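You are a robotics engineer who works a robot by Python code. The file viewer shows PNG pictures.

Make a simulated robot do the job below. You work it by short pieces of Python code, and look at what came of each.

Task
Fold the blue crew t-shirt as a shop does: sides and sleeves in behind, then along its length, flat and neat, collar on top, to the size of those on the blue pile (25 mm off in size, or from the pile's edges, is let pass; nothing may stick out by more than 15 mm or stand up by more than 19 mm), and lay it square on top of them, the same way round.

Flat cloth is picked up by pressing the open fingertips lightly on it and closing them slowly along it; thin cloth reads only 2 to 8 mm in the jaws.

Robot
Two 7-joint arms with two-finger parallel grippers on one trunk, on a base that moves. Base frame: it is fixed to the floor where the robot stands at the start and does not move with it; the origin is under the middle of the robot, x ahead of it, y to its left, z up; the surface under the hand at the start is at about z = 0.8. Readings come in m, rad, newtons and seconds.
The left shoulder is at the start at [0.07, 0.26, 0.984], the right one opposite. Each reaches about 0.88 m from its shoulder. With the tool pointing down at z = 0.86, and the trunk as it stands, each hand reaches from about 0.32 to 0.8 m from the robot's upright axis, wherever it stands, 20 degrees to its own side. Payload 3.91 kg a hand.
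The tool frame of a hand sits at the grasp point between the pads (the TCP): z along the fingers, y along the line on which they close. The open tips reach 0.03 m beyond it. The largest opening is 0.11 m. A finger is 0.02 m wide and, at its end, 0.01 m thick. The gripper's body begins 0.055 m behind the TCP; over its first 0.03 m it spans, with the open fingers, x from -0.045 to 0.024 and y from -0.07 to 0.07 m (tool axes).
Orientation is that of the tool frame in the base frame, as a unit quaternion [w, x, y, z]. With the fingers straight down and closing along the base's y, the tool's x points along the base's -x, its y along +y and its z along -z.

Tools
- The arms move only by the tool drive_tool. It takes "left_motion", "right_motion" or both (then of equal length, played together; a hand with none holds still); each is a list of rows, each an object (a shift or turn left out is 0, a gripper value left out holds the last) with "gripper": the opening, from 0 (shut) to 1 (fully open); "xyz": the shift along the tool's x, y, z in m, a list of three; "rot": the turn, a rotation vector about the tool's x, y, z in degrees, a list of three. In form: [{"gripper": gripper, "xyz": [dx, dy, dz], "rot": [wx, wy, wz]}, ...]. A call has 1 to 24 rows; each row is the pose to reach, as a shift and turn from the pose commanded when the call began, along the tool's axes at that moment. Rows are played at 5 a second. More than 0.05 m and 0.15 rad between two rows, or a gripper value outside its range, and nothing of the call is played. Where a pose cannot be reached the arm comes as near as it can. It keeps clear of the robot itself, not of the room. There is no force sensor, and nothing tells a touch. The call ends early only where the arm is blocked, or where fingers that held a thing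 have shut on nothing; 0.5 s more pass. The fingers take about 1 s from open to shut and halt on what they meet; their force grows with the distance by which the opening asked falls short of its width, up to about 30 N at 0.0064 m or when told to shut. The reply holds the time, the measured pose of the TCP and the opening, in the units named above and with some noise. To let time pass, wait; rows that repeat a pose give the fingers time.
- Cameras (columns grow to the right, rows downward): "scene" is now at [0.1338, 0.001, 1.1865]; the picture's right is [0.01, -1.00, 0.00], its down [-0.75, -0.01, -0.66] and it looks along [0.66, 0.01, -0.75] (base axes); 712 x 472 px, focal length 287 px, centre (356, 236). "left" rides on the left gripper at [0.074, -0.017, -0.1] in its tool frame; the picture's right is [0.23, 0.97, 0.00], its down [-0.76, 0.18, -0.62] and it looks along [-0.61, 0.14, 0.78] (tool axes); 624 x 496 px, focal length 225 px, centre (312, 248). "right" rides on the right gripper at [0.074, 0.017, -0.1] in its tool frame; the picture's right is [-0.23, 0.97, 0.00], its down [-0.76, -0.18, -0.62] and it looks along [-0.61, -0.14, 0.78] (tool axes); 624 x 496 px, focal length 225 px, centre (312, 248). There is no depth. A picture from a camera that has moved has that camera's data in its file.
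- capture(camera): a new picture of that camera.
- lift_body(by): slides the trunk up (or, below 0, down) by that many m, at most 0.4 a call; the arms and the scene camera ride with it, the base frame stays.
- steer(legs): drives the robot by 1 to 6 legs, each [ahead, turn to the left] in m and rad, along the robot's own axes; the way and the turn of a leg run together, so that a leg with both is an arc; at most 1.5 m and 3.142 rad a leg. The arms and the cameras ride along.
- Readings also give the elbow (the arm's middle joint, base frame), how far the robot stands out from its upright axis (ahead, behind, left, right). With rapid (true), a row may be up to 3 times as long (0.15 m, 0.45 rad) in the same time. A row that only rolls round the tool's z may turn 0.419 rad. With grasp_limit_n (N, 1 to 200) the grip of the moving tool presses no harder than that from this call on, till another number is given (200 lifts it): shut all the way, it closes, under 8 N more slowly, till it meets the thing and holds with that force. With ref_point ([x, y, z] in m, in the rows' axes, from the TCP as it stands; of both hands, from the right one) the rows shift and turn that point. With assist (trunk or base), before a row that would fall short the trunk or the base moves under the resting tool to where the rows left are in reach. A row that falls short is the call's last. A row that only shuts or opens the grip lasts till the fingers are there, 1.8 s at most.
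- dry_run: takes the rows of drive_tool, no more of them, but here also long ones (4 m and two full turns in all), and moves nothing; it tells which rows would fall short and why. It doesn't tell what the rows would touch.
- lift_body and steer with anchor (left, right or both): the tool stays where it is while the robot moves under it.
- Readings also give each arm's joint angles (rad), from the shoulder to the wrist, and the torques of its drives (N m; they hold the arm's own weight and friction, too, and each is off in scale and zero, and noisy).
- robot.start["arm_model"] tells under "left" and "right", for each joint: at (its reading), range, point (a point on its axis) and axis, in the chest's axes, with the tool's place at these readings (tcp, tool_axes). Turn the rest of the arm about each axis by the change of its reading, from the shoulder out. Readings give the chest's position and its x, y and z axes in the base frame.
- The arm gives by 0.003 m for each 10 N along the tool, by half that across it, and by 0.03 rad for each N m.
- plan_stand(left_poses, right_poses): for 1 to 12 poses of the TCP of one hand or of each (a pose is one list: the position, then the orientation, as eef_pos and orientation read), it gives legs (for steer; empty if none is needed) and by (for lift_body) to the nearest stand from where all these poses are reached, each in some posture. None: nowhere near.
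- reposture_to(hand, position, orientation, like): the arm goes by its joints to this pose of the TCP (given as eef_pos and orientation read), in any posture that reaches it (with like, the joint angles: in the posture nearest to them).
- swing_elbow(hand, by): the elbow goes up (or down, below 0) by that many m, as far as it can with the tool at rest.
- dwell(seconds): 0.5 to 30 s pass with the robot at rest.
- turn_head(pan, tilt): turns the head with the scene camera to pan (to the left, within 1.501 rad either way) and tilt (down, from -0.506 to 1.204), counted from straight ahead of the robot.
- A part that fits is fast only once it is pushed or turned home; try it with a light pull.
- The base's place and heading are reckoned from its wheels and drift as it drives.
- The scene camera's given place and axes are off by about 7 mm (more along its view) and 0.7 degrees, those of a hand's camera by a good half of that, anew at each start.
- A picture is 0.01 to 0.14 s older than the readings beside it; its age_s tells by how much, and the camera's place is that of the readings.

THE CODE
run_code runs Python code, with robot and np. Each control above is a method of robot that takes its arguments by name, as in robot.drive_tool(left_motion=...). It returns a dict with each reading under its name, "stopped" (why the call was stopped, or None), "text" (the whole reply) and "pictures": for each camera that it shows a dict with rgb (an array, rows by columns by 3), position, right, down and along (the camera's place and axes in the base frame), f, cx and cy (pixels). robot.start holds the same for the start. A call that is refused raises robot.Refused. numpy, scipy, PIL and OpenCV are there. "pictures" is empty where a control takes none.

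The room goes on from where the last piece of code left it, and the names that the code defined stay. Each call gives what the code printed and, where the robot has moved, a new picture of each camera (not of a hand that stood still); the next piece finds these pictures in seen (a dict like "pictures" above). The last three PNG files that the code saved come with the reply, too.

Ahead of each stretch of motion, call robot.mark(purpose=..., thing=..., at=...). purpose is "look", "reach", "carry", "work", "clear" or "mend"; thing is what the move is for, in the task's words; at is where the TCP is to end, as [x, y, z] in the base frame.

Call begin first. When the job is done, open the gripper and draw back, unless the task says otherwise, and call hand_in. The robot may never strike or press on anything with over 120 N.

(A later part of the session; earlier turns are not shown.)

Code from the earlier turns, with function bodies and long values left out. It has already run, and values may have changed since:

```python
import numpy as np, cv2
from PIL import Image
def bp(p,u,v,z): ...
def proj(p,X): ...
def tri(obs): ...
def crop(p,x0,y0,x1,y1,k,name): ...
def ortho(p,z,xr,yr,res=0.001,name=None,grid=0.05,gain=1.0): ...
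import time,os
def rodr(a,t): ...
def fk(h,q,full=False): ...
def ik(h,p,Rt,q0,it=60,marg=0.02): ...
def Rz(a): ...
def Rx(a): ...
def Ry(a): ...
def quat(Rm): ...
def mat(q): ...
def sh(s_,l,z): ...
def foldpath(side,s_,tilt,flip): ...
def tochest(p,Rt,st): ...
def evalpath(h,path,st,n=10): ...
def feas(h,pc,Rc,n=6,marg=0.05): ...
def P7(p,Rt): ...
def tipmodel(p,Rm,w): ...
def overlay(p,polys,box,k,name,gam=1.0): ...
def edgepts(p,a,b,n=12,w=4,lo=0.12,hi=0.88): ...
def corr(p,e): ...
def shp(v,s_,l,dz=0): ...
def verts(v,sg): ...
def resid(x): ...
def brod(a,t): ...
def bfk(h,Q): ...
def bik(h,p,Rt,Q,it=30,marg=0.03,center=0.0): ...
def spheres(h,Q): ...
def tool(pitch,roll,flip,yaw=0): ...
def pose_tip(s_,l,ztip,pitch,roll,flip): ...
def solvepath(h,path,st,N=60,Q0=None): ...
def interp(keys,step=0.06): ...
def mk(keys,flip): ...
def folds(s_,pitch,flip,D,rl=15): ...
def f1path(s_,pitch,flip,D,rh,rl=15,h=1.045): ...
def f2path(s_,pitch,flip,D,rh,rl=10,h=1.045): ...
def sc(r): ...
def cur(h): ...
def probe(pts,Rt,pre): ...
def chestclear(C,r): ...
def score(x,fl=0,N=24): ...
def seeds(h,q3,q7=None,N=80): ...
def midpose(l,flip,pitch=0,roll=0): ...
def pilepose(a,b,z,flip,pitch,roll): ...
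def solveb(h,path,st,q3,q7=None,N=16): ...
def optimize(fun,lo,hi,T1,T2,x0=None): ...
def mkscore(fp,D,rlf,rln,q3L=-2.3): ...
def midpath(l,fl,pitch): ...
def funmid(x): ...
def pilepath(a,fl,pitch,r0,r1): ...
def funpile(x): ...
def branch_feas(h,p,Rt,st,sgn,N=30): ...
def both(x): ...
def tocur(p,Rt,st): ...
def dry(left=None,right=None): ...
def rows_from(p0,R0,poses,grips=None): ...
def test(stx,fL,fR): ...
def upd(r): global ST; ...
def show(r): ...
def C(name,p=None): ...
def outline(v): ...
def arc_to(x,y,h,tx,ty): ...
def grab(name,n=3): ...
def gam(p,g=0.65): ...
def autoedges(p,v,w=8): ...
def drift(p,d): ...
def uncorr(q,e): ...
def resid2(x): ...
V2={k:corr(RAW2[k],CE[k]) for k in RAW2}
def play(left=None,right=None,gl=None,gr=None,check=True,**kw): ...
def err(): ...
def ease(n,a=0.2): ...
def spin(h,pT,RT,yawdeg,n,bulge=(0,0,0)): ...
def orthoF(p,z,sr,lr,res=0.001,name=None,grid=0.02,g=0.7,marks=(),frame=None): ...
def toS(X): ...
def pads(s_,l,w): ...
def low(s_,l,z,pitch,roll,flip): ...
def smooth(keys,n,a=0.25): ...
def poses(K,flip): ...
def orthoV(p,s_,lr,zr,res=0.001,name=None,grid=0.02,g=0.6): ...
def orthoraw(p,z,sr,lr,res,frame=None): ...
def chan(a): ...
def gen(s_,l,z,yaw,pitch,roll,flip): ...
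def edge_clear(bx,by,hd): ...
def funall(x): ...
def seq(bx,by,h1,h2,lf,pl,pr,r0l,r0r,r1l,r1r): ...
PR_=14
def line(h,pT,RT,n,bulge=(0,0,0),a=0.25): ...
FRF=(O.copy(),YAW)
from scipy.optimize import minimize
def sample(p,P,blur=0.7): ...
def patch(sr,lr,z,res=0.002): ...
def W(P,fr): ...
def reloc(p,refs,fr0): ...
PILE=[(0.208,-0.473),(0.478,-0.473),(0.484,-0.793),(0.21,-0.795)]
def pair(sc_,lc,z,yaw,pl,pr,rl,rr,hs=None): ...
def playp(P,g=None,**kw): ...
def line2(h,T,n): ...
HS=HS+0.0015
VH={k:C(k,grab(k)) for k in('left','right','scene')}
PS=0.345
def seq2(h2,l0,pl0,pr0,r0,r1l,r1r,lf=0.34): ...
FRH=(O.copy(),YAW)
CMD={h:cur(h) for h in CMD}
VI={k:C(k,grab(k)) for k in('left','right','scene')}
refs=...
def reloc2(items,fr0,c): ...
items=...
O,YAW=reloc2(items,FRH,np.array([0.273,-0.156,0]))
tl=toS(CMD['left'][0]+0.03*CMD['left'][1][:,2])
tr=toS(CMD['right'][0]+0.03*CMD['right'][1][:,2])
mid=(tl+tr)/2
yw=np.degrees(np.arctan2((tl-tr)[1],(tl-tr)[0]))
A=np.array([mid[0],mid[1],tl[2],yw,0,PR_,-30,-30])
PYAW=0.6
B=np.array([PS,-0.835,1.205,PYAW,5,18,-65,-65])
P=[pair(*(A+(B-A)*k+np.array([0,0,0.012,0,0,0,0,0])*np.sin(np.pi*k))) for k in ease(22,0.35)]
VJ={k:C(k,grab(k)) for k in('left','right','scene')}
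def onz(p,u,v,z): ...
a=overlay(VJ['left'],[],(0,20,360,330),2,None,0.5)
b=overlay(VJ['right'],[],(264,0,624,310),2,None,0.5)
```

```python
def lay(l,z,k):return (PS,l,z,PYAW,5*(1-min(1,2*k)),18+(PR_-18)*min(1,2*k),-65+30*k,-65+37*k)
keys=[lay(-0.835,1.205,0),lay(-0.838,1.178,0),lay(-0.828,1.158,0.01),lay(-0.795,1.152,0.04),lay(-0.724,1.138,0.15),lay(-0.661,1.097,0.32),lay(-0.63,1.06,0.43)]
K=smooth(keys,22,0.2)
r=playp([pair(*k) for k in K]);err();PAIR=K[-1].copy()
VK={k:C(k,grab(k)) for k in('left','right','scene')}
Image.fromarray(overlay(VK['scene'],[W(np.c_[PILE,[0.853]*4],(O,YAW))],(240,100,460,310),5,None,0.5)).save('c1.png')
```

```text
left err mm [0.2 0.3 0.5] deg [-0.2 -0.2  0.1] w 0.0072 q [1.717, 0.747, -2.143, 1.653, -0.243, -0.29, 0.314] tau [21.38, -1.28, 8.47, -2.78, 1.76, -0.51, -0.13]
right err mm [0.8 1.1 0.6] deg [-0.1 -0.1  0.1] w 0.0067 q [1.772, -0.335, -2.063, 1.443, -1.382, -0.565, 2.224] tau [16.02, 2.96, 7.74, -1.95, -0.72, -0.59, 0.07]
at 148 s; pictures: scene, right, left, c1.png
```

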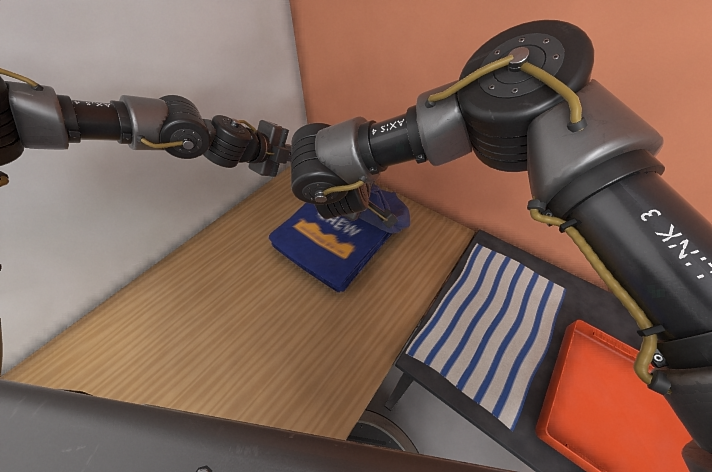

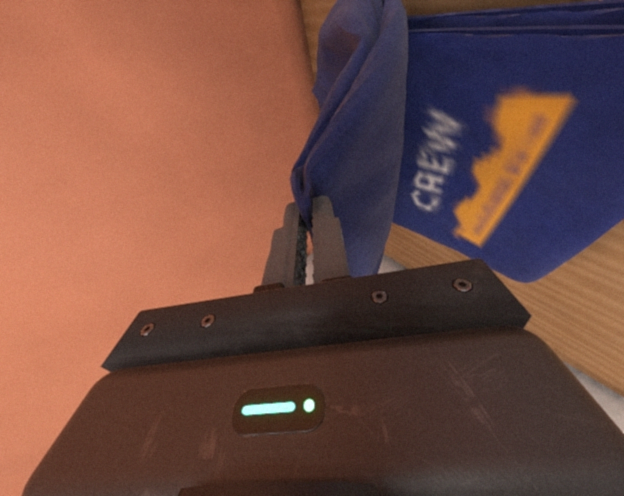

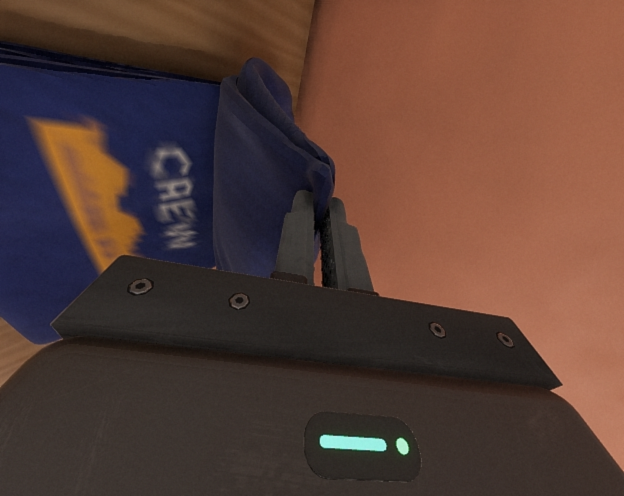

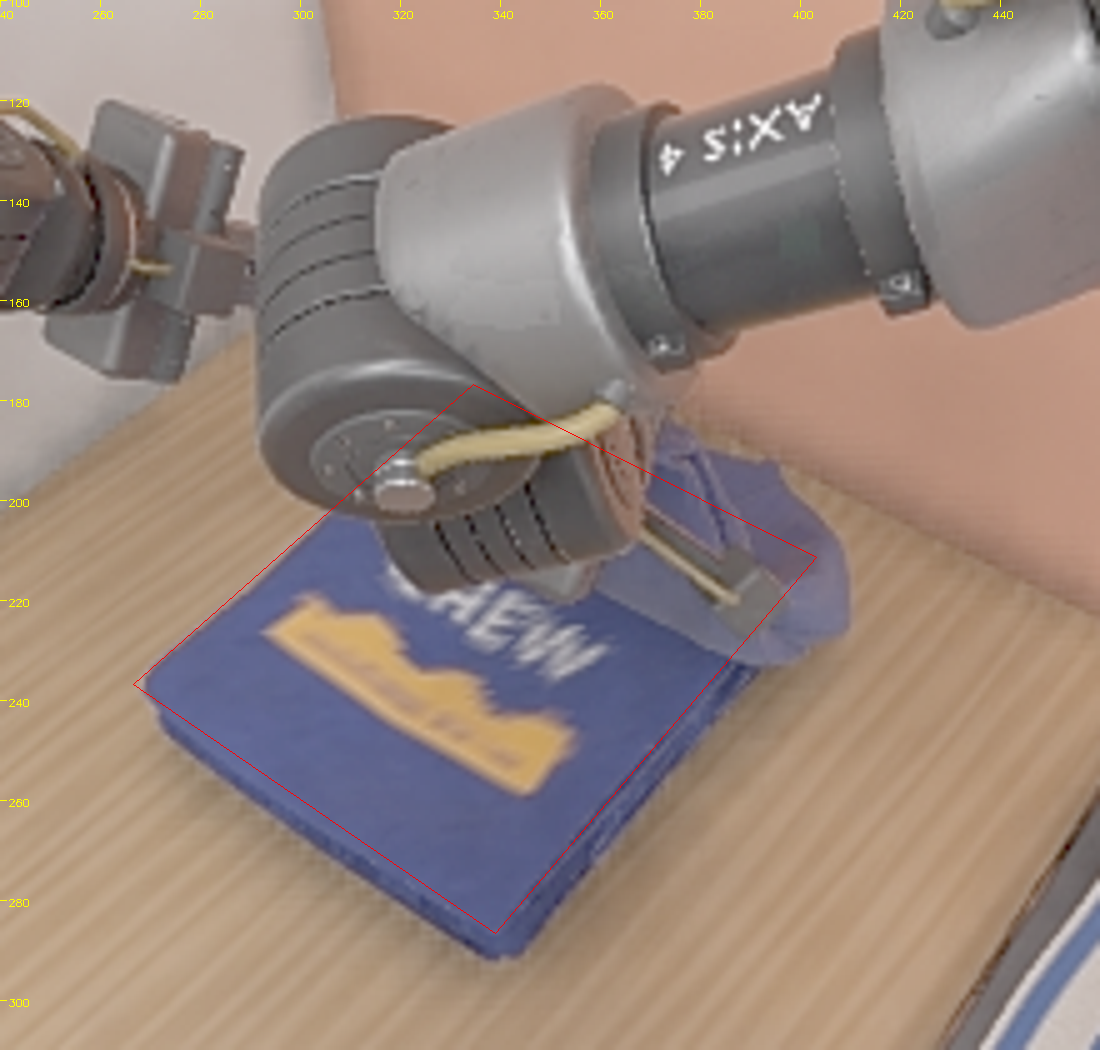

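```python
keys=[tuple(PAIR),lay(-0.61,1.035,0.5),lay(-0.570,0.985,0.65),lay(-0.528,0.928,0.83),lay(-0.503,0.892,0.95),lay(-0.490,0.879,1)]
K=smooth(keys,18,0.2)
r=playp([pair(*k) for k in K]);err();PAIR=K[-1].copy()
VL={k:C(k,grab(k)) for k in('left','right','scene')}
a=orthoF(VL['scene'],0.868,(0.12,0.56),(-0.9,-0.42),0.0008,g=0.5,marks=[PILE]);b=orthoF(VL['left'],0.868,(0.12,0.56),(-0.9,-0.42),0.0008,g=0.5,marks=[PILE]);c=orthoF(VL['right'],0.868,(0.12,0.56),(-0.9,-0.42),0.0008,g=0.5,marks=[PILE])
Image.fromarray(np.vstack([np.hstack([a,b]),np.hstack([c,c*0])])).save('o.png')
Image.fromarray(overlay(VL['scene'],[],(250,140,440,310),6,None,0.5)).save('c1.png')
```

```text
left err mm [-0.1 -0.5  0.7] deg [-0.4 -0.2 -0. ] w 0.0072 q [1.414, 0.871, -2.129, 1.698, -0.284, -0.328, 0.152] tau [18.55, 2.01, 7.13, -1.54, 0.89, -0.05, -0.11]
right err mm [0.5 1.2 0.7] deg [-0.2  0.  -0.1] w 0.0067 q [1.388, -0.414, -2.066, 1.311, -1.232, -0.592, 2.211] tau [14.15, -4.09, 8.3, 0.58, -0.19, -0.31, 0.08]
at 152 s; pictures: scene, right, left, o.png, c1.png
```

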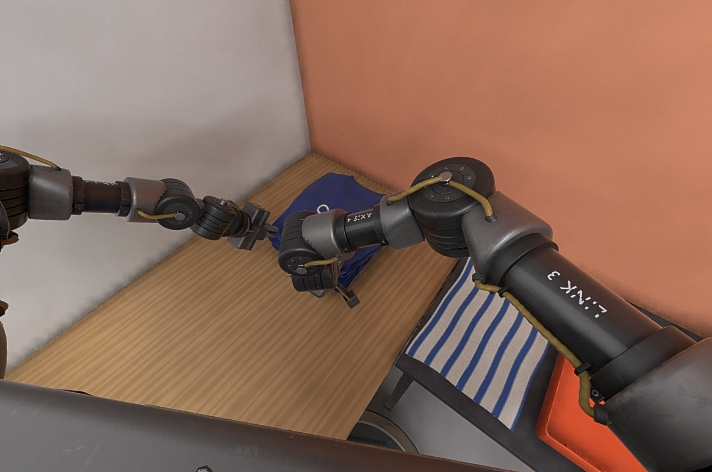

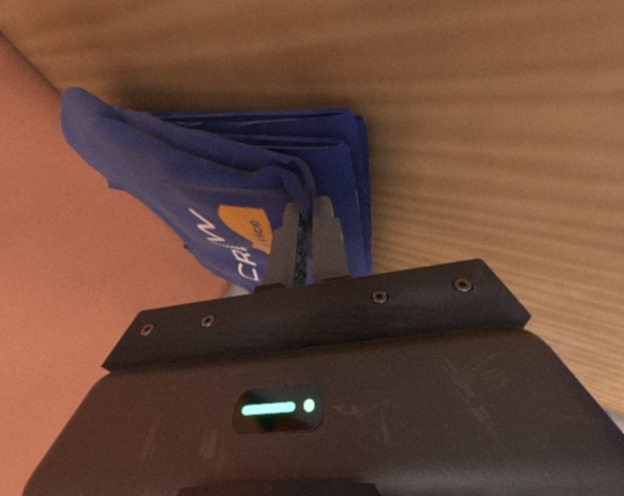

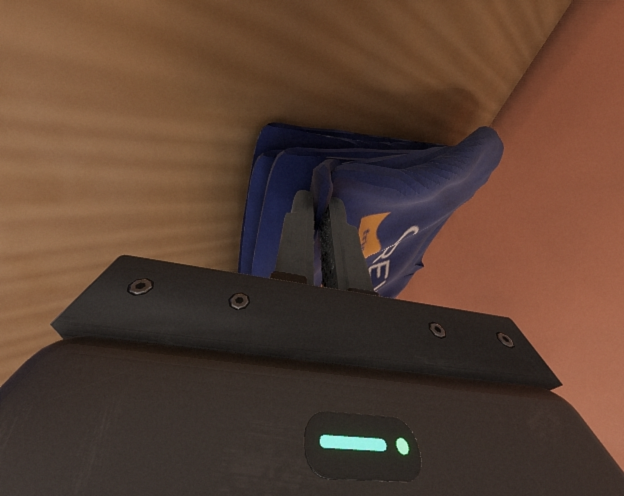

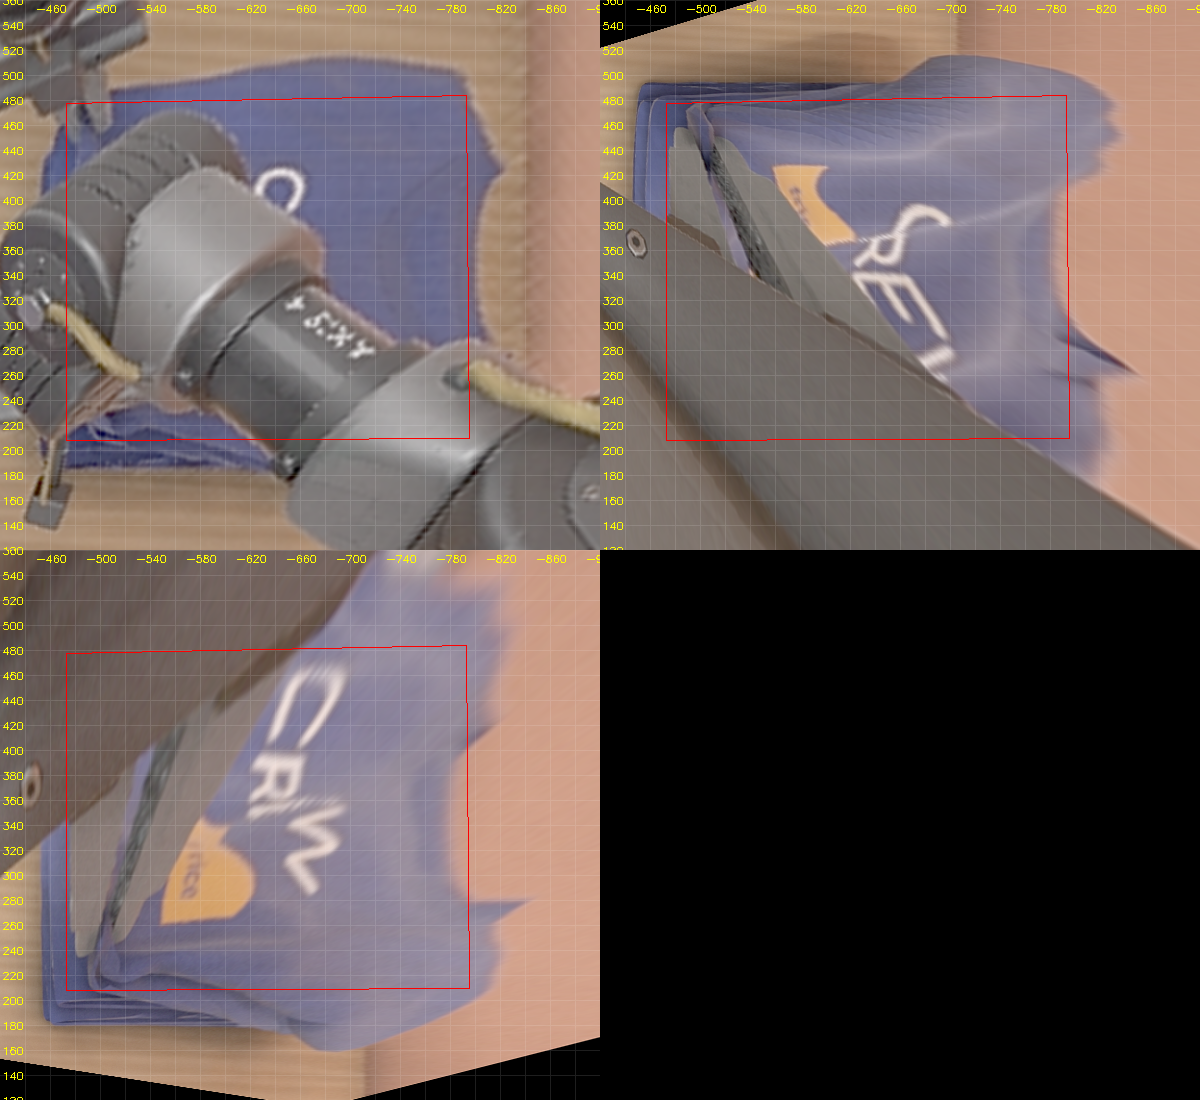

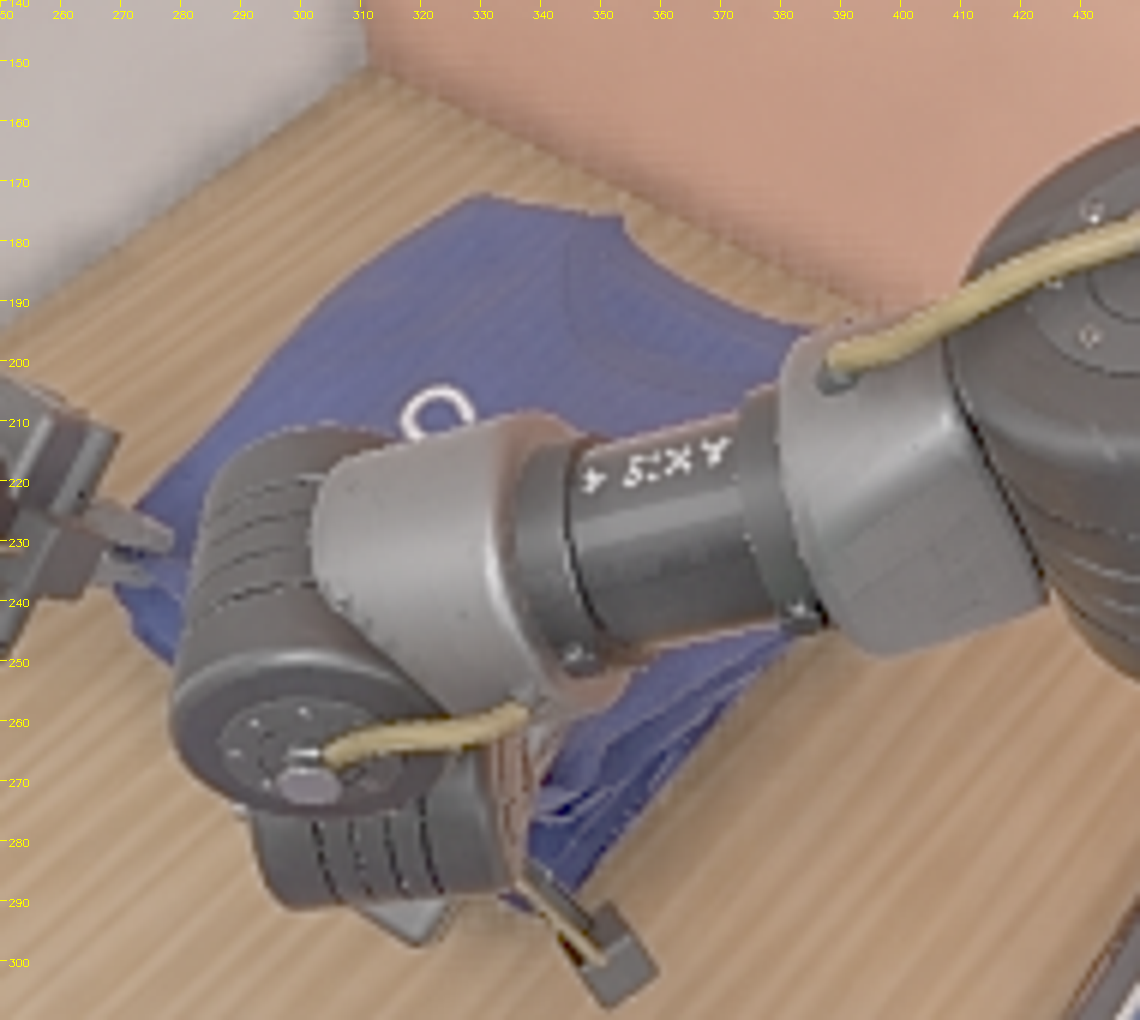

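```python
Image.fromarray(overlay(VL['left'],[],(295,110,515,310),5,None,0.5)).save('c1.png')
Image.fromarray(overlay(VL['right'],[],(50,75,380,305),4,None,0.5)).save('c2.png')
for k in VL:print(k,toS(VL[k]['position']))
```

```text
left [ 0.517 -0.401  0.971]
right [ 0.134 -0.423  0.971]
scene [-0.034 -0.222  1.519]
at 152 s; pictures: c1.png, c2.png
```

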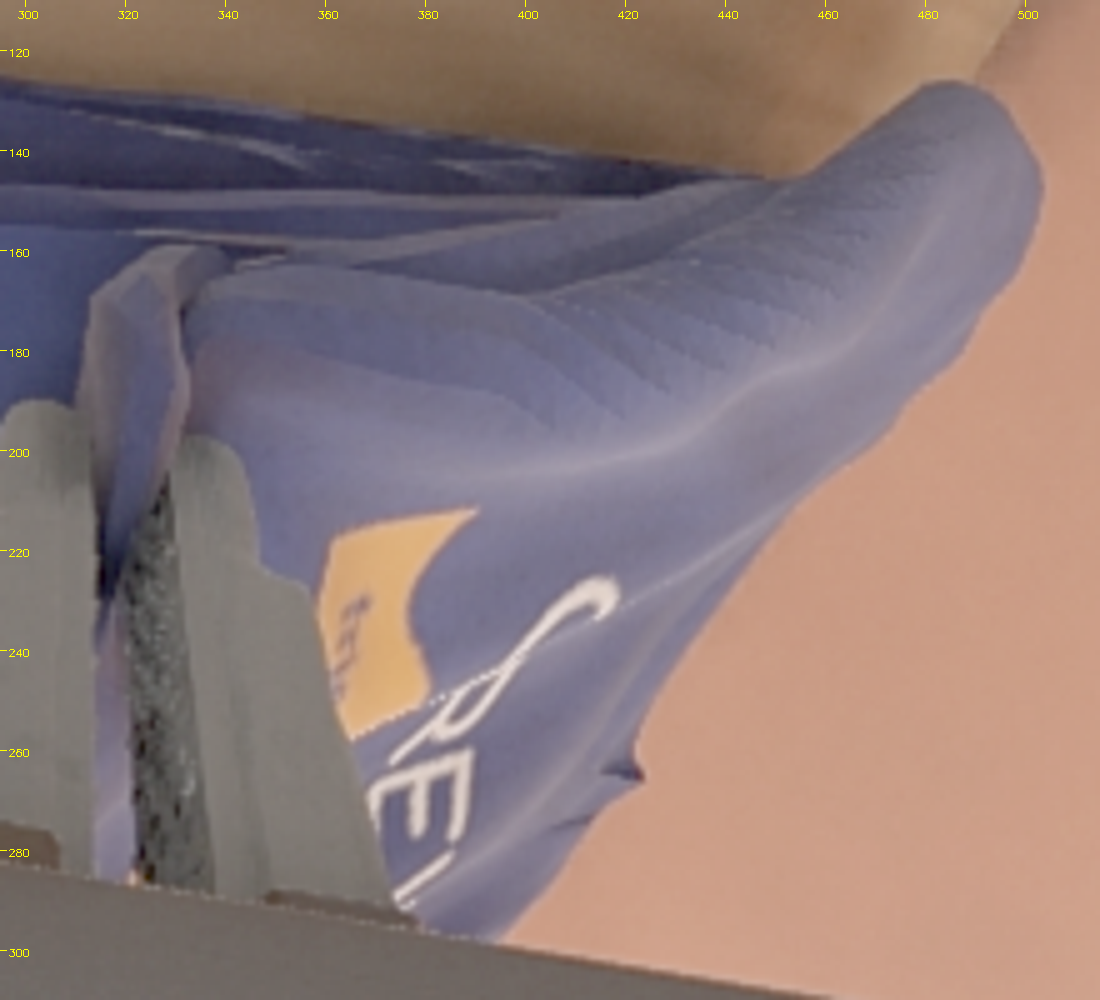

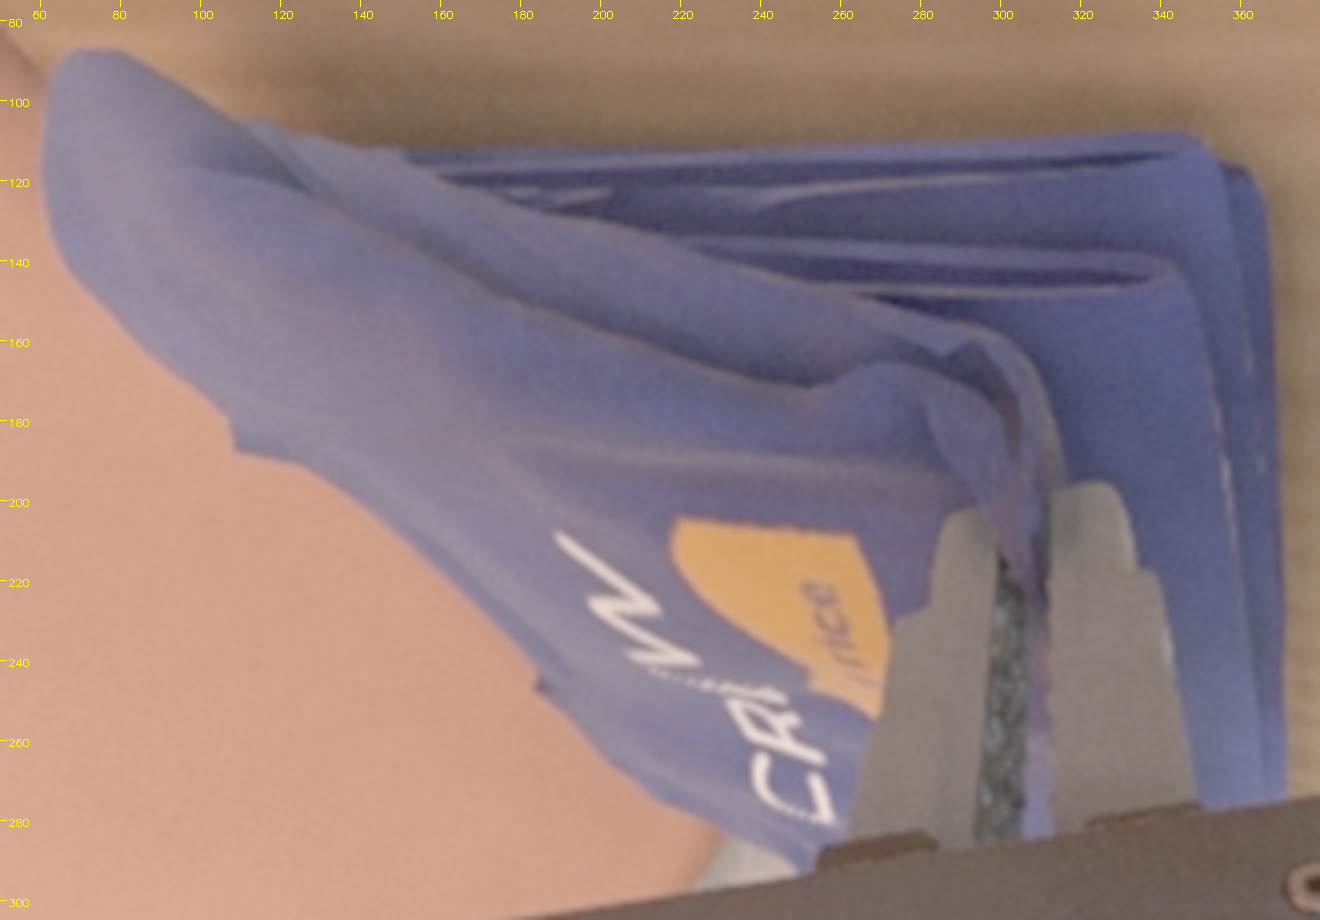

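```python
Ls,Rs,Ss=VL['left'],VL['right'],VL['scene']
for n,obs in dict(C_top=[(Ls,417,228),(Rs,240,268),(Ss,326,205)],C_bot=[(Ls,398,238),(Rs,256,277),(Ss,318,210)],R_top=[(Ls,393,258),(Rs,241,256)],R_bot=[(Ls,375,263),(Rs,255,263)],W_tl=[(Ls,385,281),(Rs,211,241)],tipN=[(Ls,423.5,265.5),(Rs,108,186)],tipF=[(Rs,184,246),(Ss,353.5,175.5)]).items():
    X,e=tri(obs);print(n,toS(X),e)
```

```text
C_top [ 0.404 -0.657  0.878] [array([-1.5, -0.8]), array([-0.5,  1.2]), array([0.3, 0. ])]
C_bot [ 0.402 -0.62   0.883] [array([ 2.7, -1.1]), array([-0.1,  1.3]), array([0.6, 1.3])]
R_top [ 0.364 -0.635  0.877] [array([-3.8, -1.9]), array([-2.8,  2.4])]
R_bot [ 0.363 -0.606  0.878] [array([-0.8, -0.4]), array([-0.6,  0.5])]
W_tl [ 0.321 -0.648  0.885] [array([-0.5, -0.3]), array([-0.5,  0.4])]
tipN [ 0.273 -0.83   0.87 ] [array([-0.2, -0.1]), array([-0.2,  0.1])]
tipF [ 0.43  -0.832  0.861] [array([0.2, 0.2]), array([0.1, 0. ])]
at 152 s; pictures: none, as the robot has not moved
```

```python
src=r'''
import numpy as np, cv2, pickle, copy
from scipy.spatial import cKDTree, Delaunay
from scipy.spatial.transform import Rotation as Rot
import scipy.sparse as sp
from scipy.interpolate import PchipInterpolator
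from PIL import Image
HALF=np.array([(0,0.248),(0.4165,0.249),(0.397,0.297),(0.535,0.384),(0.644,0.211),(0.687,0.09),(0.702,0.078),(0.686,0.05),(0.68,0)])
POLY=np.vstack([HALF,(HALF*[1,-1])[-2::-1]])
def mesh(h=0.014,seed=0):
    rg=np.random.default_rng(seed);B=[]
    for a,b in zip(POLY,np.roll(POLY,-1,0)):
        n=max(1,int(round(np.linalg.norm(b-a)/h)));B+=[a+(b-a)*k/n for k in range(n)]
    pc=(POLY*1000).astype(np.float32);I=[]
    for j,l in enumerate(np.arange(-30,31)*h*0.9):
        for s in np.arange(-1,60)*h+(j%2)*h/2:
            if cv2.pointPolygonTest(pc,(s*1000,l*1000),True)>h*550:I.append((s+rg.normal()*h*0.03,l+rg.normal()*h*0.03))
    U=np.vstack([B,I]);T=Delaunay(U).simplices;c=U[T].mean(1)
    cr=lambda a,b:a[:,0]*b[:,1]-a[:,1]*b[:,0]
    A=cr(U[T[:,1]]-U[T[:,0]],U[T[:,2]]-U[T[:,0]])/2
    T=T[np.array([cv2.pointPolygonTest(pc,(a*1000,b*1000),True)>0.5 for a,b in c])&(np.abs(A)>1e-5)]
    A=cr(U[T[:,1]]-U[T[:,0]],U[T[:,2]]-U[T[:,0]])/2;T[A<0]=T[A<0][:,::-1]
    return U,T
class Cloth:
    def __init__(S,c=0.010,k=150,mu_t=0.45,mu_c=0.6,th=0.004,h=0.014,seed=0):
        S.U,S.T=mesh(h,seed);U,T=S.U,S.T;n=S.n=len(U);S.h=h
        S.rho=0.32;S.m=S.rho*h*h*0.9;S.k=k;S.mu_t=mu_t;S.mu_c=mu_c;S.th=th;S.dt=3e-4;S.kc=15.
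        ed={}
        for t in T:
            for i in range(3):ed.setdefault((min(t[i],t[(i+1)%3]),max(t[i],t[(i+1)%3])),[]).append(t[(i+2)%3])
        E=np.array(list(ed));S.L0=np.linalg.norm(U[E[:,0]]-U[E[:,1]],axis=1);ne=len(E)
        S.D=sp.csr_matrix((np.r_[np.ones(ne),-np.ones(ne)],(np.r_[np.arange(ne),np.arange(ne)],np.r_[E[:,0],E[:,1]])),shape=(ne,n));S.Dt=S.D.T.tocsr()
        r=[];cc=[];v=[];q=0
        def cot(a,b):return a@b/abs(a[0]*b[1]-a[1]*b[0])
        for (a,b),o in ed.items():
            if len(o)<2:continue
            e0=U[b]-U[a];e1=U[o[0]]-U[a];e2=U[o[1]]-U[a];e3=U[o[0]]-U[b];e4=U[o[1]]-U[b]
            c01,c02,c03,c04=cot(e0,e1),cot(e0,e2),cot(-e0,e3),cot(-e0,e4)
            A=(abs(e0[0]*e1[1]-e0[1]*e1[0])+abs(e0[0]*e2[1]-e0[1]*e2[0]))/2
            K=np.array([c03+c04,c01+c02,-c01-c03,-c02-c04])*np.sqrt(1/A);r+=[q]*4;cc+=[a,b,o[0],o[1]];v+=list(K);q+=1
        Km=sp.csr_matrix((v,(r,cc)),shape=(q,n));S.Q=(Km.T@Km*(S.rho*9.81*c**3)).tocsr()
        S.x=np.c_[U,np.full(n,th/2)];S.v=np.zeros((n,3));S.cl={};S.box=None;S.t=0
        S.keys=np.zeros(0,np.int64);S.sg=np.zeros(0);S.ft=np.zeros((0,3));S.fg=np.zeros((n,3));S.cnt=0;S.cu=U[T].mean(1)
    def broad(S):
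        c=S.x[S.T].mean(1);M=cKDTree(S.x).sparse_distance_matrix(cKDTree(c),0.0165,output_type='ndarray')
        i,j=M['i'],M['j'];ok=np.linalg.norm(S.U[i]-S.cu[j],axis=1)>0.021;i,j=i[ok],j[ok];o=np.argsort(i*100000+j);S.ci,S.cj=i[o],j[o]
    def narrow(S):
        i,j=S.ci,S.cj;T=S.T;a=S.x[T[:,0]];e1=S.x[T[:,1]]-a;e2=S.x[T[:,2]]-a;N=np.cross(e1,e2);A=np.linalg.norm(N,axis=1)+1e-12;N/=A[:,None]
        g1=np.cross(e2,N)/A[:,None];g2=np.cross(N,e1)/A[:,None];r=S.x[i]-a[j];dot=lambda p,q:np.einsum('ij,ij->i',p,q)
        u=dot(r,g1[j]);w=dot(r,g2[j]);ok=(u>-0.15)&(w>-0.15)&(u+w<1.15);i,j,u,w,r=i[ok],j[ok],u[ok],w[ok],r[ok]
        d=dot(r,N[j]);ok=np.abs(d)<S.th+0.003;i,j,u,w,d=i[ok],j[ok],u[ok],w[ok],d[ok]
        keys=i*100000+j;sg=np.sign(d);ft=np.zeros((len(i),3))
        if len(S.keys):
            p=np.clip(np.searchsorted(S.keys,keys),0,len(S.keys)-1);hit=S.keys[p]==keys;sg[hit]=S.sg[p[hit]];ft[hit]=S.ft[p[hit]]
        S.keys,S.sg,S.ft=keys,sg,ft;b=np.clip(np.c_[1-u-w,u,w],0,1);b/=b.sum(1)[:,None];m=len(i)
        S.C=sp.csr_matrix((np.c_[np.ones(m),-b].ravel(),np.c_[i,T[j]].ravel(),np.arange(m+1)*4),shape=(m,S.n));S.Ct=S.C.T;S.N=N[j]*sg[:,None]
    def step(S):
        dot=lambda p,q:np.einsum('ij,ij->i',p,q);dt=S.dt
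        if S.cnt%40==0:S.broad()
        if S.cnt%10==0:S.narrow()
        S.cnt+=1;xv=np.hstack([S.x,S.v])
        e=S.D@xv;ex=e[:,:3];L=np.sqrt(dot(ex,ex));f=-(S.Dt@(ex*((S.k*(L-S.L0)+0.012*dot(e[:,3:],ex)/L)/L)[:,None]+0.0015*e[:,3:]))-S.Q@S.x
        if len(S.keys):
            r=S.C@xv;rv=r[:,3:];vn=dot(rv,S.N);pen=S.th-dot(r[:,:3],S.N);fn=np.clip(S.kc*pen-0.008*vn,0,S.kc*S.th*1.2)*(pen>0)
            ft=S.ft-8*dt*rv;ft-=S.N*dot(ft,S.N)[:,None];ft*=np.minimum(1,S.mu_c*fn/(np.sqrt(dot(ft,ft))+1e-12))[:,None];S.ft=ft
            f+=S.Ct@(ft+S.N*fn[:,None])
        d=S.x[:,2].copy();N=np.zeros((S.n,3));N[:,2]=1
        if S.box is not None:
            c,hf=S.box;p=S.x-c;q=np.abs(p)-(hf-0.01);qq=np.maximum(q,0);ln=np.sqrt(dot(qq,qq))+1e-12;db=ln-0.01;w=db<d;d[w]=db[w];N[w]=(qq*np.sign(p)/ln[:,None])[w]
        pen=S.th/2-d;fn=np.maximum(40*pen-0.03*dot(S.v,N),0)*(pen>0);ft=S.fg-15*dt*S.v;ft-=N*dot(ft,N)[:,None];ft*=np.minimum(1,S.mu_t*fn/(np.sqrt(dot(ft,ft))+1e-12))[:,None];S.fg=ft
        f+=ft+N*fn[:,None];S.v+=dt*f/S.m;S.v[:,2]-=9.81*dt;S.v*=1-2.5*dt
        for idx,tg in S.tg:S.v[idx]=(tg-S.x[idx])/dt*0.3
        S.x+=dt*S.v;S.t+=dt
    def run(S,T,fun=None):
        n=int(T/S.dt);S.tg=[]
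        for k in range(n):
            if k%3==0:
                if fun:fun((k+3)/n if k+3<n else 1.)
                S.tg=[(c['idx'],c['loc']@c['R'].T+c['p']) for c in S.cl.values()]
            S.step()
    def pinch(S,items,w=0.066,T=0.8,sel=None):
        "items: name,(x,y),closing angle in deg"
        info=[]
        for nm,p,ang in items:
            R=Rot.from_euler('z',ang,degrees=True).as_matrix();r=(S.x-[p[0],p[1],0])@R
            ok=(np.abs(r[:,0])<w/2+0.003)&(np.abs(r[:,1])<0.0115)
            if sel is not None:ok&=sel
            idx=np.where(ok)[0];r=r[idx];z0=r[:,2].min();zz=r[:,2]-z0
            S.cl[nm]=dict(idx=idx,loc=r-[0,0,z0],R=R,p=np.array([p[0],p[1],z0]));info.append((nm,r[:,:2].copy(),zz))
        def fun(f):
            a=f*np.radians(86)
            for nm,r,zz in info:
                z=zz*(1-f*(1-min(1,0.0075/(zz.max()+1e-6))));u=r[:,0];rad=0.002
                th=np.clip(u/0.006,-1,1)*a
                S.cl[nm]['loc']=np.c_[u*np.cos(a)+(z+rad*f)*np.sin(th),r[:,1],(w/2-np.abs(u))*np.sin(a)+z*np.cos(th)]
        S.run(T,fun)
    def move(S,paths,T,ea=True):
        "paths: name -> keys (x,y,z,rx,ry,rz); turns in world axes, added to the start turn"
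        I={}
        for nm,K in paths.items():
            c=S.cl[nm];c.setdefault('R0',c['R']);c.setdefault('e',np.zeros(3));K=np.vstack([np.r_[c['p'],c['e']],np.array(K,float)]);I[nm]=K
        K0=np.mean(list(I.values()),0);d=np.r_[0,np.cumsum(np.maximum(0.01,np.linalg.norm(np.diff(K0[:,:3],axis=0),axis=1)))];d/=d[-1]
        F={nm:PchipInterpolator(d,K) for nm,K in I.items()}
        def fun(f):
            f=0.5*f+0.5*(3*f*f-2*f**3)
            for nm in F:
                k=F[nm](f);c=S.cl[nm];c['p']=k[:3];c['e']=k[3:];c['R']=Rot.from_euler('xyz',k[3:],degrees=True).as_matrix()@c['R0']
        S.run(T,fun)
    def strip(S,LF=0.137,facedown=False):
        s,l=S.U.T;y=l.copy();z=np.full(S.n,0.014)
        for sg,zf in((-1,0.002),(1,0.0075)):
            r=(0.014-zf)/2;a=sg*l-(LF-np.pi*r/2);w=a>0;ph=np.clip(a/r,0,np.pi)
            y[w]=(sg*(LF-np.pi*r/2+r*np.sin(ph)-np.maximum(0,a-np.pi*r)))[w];z[w]=(0.014-r+r*np.cos(ph))[w]
        S.x=np.c_[s,y,z]
        if facedown:S.x=np.c_[-s,y,0.016-z]
        S.v[:]=0
def draw(S,view='top',c=None,size=0.5,px=420,mask=None):
    R=dict(top=np.array([[0,-1,0],[-1,0,0],[0,0,1.]]),front=np.array([[0,-1,0],[0,0,-1],[-1,0,0.]]),side=np.array([[1,0,0],[0,0,-1],[0,-1,0.]]),back=np.array([[0,1,0],[0,0,-1],[1,0,0.]]))[view]
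    c=(S.x.max(0)+S.x.min(0))/2 if c is None else c;P=(S.x-c)@R.T;uv=P[:,:2]/size*px+px/2;im=np.full((px,px,3),235,np.uint8)
    N=np.cross(P[S.T[:,1]]-P[S.T[:,0]],P[S.T[:,2]]-P[S.T[:,0]]);N/=np.linalg.norm(N,axis=1)[:,None]+1e-12;N*=np.sign(N[:,2:]+1e-9);shd=0.35+0.65*np.clip(N@np.array([0.45,0.35,0.82]),0,1)
    l=S.cu[:,1];col=np.where((np.abs(l)<0.137)[:,None],np.where((S.cu[:,0]>0.34)[:,None],[90,110,255],[90,220,255]),np.where((l>0)[:,None],[255,150,90],[120,230,110]))
    for t in np.argsort(P[S.T,2].mean(1)):
        if mask is None or mask[t]:cv2.fillConvexPoly(im,(uv[S.T[t]]*16).astype(np.int32),[float(v) for v in col[t]*shd[t]],8,4)
    for g in np.arange(-size/2,size/2,0.05):
        k=int(g/size*px+px/2);im[k,::4]=0;im[::4,k]=0
    return im
def metrics(S,z0):
    x=S.x;x0=x[:,0].min();out=[]
    for a in np.arange(x0,x[:,0].max()-0.02,0.04):
        w=(x[:,0]>=a)&(x[:,0]<a+0.04);out.append((round(x[w,1].min()*1e3),round(x[w,1].max()*1e3)))
    ij=np.floor(x[:,:2]/0.02).astype(int);key=ij[:,0]*1000+ij[:,1];H=np.array([x[key==k,2].max() for k in np.unique(key)])-z0
    return dict(len=round((x[:,0].max()-x0)*1e3),edges=out,med=round(np.median(H)*1e3),p95=round(np.percentile(H,95)*1e3),mx=round(H.max()*1e3))
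def save(name,ims,ncol=4):
    ims=ims+[ims[0]*0+255]*(-len(ims)%ncol);Image.fromarray(np.vstack([np.hstack(ims[i:i+ncol]) for i in range(0,len(ims),ncol)])).save(name)
'''
os.makedirs('sim',exist_ok=True);open('sim/cl.py','w').write(src)
open('sim/f1.py','w').write(r'''
import sys,time;from cl import *
tag=sys.argv[1];hs=float(sys.argv[2]);c=float(sys.argv[3]);t0=time.time()
S=Cloth(c=c);S.strip();S.run(0.6);ims=[draw(S,size=0.75)];print(S.n,metrics(S,0),time.time()-t0,flush=True)
S.pinch([('L',(0.336,hs),0),('R',(0.336,-hs),0)])
def both(K):return {n:[(x,sg*(hs+0.001),z,0,-r,0) for x,z,r in K] for n,sg in(('L',1),('R',-1))}
S.move(both([(0.342,0.025,1),(0.386,0.08,6),(0.475,0.175,15),(0.535,0.26,22),(0.545,0.33,27),(0.545,0.405,40)]),3.0);S.run(1.0)
fl=np.abs(S.cu[:,1])>0.137
ims+=[draw(S,'front'),draw(S,'side'),draw(S,'back',mask=fl)];pickle.dump(S,open(tag+'_hang.pk','wb'));save(tag+'.png',ims)
S.box=(np.array([0.545-0.04-0.16,0,0]),np.array([0.16,0.136,0.053]));d=-0.835
S.move(both([(0.545+d-l,z-0.8,r) for l,z,r in((-0.838,1.178,65),(-0.828,1.158,65),(-0.795,1.152,64),(-0.724,1.138,60),(-0.661,1.097,55),(-0.61,1.035,50),(-0.57,0.985,45),(-0.528,0.928,40),(-0.503,0.892,36),(-0.49,0.876,35))]),4.0)
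pickle.dump(S,open(tag+'_held.pk','wb'));S.cl={};S.run(0.6);print(metrics(S,0.053),time.time()-t0)
ims+=[draw(S),draw(S,mask=fl&(S.cu[:,0]>0.34)),draw(S,'side'),draw(S,'front')];save(tag+'.png',ims)
''')
import subprocess,sys
def launch(*a):return subprocess.Popen([sys.executable,*map(str,a)],cwd='sim',stdout=subprocess.PIPE,stderr=subprocess.STDOUT,text=True,env=dict(os.environ,OMP_NUM_THREADS='1',OPENBLAS_NUM_THREADS='1'))
def wait(ps,T=280):
    t=time.time()
    while time.time()-t<T and any(p.poll() is None for p in ps):time.sleep(2)
    for p in ps:print('running' if p.poll() is None else p.stdout.read()[-2500:])
def showf(*fs):
    for k,f in enumerate(fs):Image.open('sim/'+f).save('v%d.png'%k)
ps=[launch('f1.py','outer',0.106,0.011),launch('f1.py','inner',0.05,0.011)];wait(ps,240)
showf('outer.png','inner.png')
```

```text
2183 {'len': 701, 'edges': [(-135, 136), (-135, 136), (-135, 136), (-136, 136), (-136, 136), (-135, 136), (-136, 136), (-136, 136), (-136, 136), (-136, 136), (-136, 136), (-136, 136), (-135, 136), (-136, 136), (-136, 135), (-135, 135), (-133, 134), (-104, 102)], 'med': 6, 'p95': 11, 'mx': 18} 2.5369720458984375
{'len': 340, 'edges': [(-136, 136), (-137, 136), (-137, 143), (-139, 146), (-137, 147), (-140, 147), (-151, 149), (-157, 153), (-141, 150)], 'med': 29, 'p95': 42, 'mx': 46} 36.3719265460968

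2183 {'len': 701, 'edges': [(-135, 136), (-135, 136), (-135, 136), (-136, 136), (-136, 136), (-135, 136), (-136, 136), (-136, 136), (-136, 136), (-136, 136), (-136, 136), (-136, 136), (-135, 136), (-136, 136), (-136, 135), (-135, 135), (-133, 134), (-104, 102)], 'med': 6, 'p95': 11, 'mx': 18} 2.5217490196228027
{'len': 338, 'edges': [(-127, 128), (-138, 132), (-136, 131), (-135, 131), (-135, 131), (-137, 131), (-138, 132), (-140, 133)], 'med': 26, 'p95': 47, 'mx': 60} 36.289477586746216
at 152 s; pictures: outer.png, v0.png, v1.png
```

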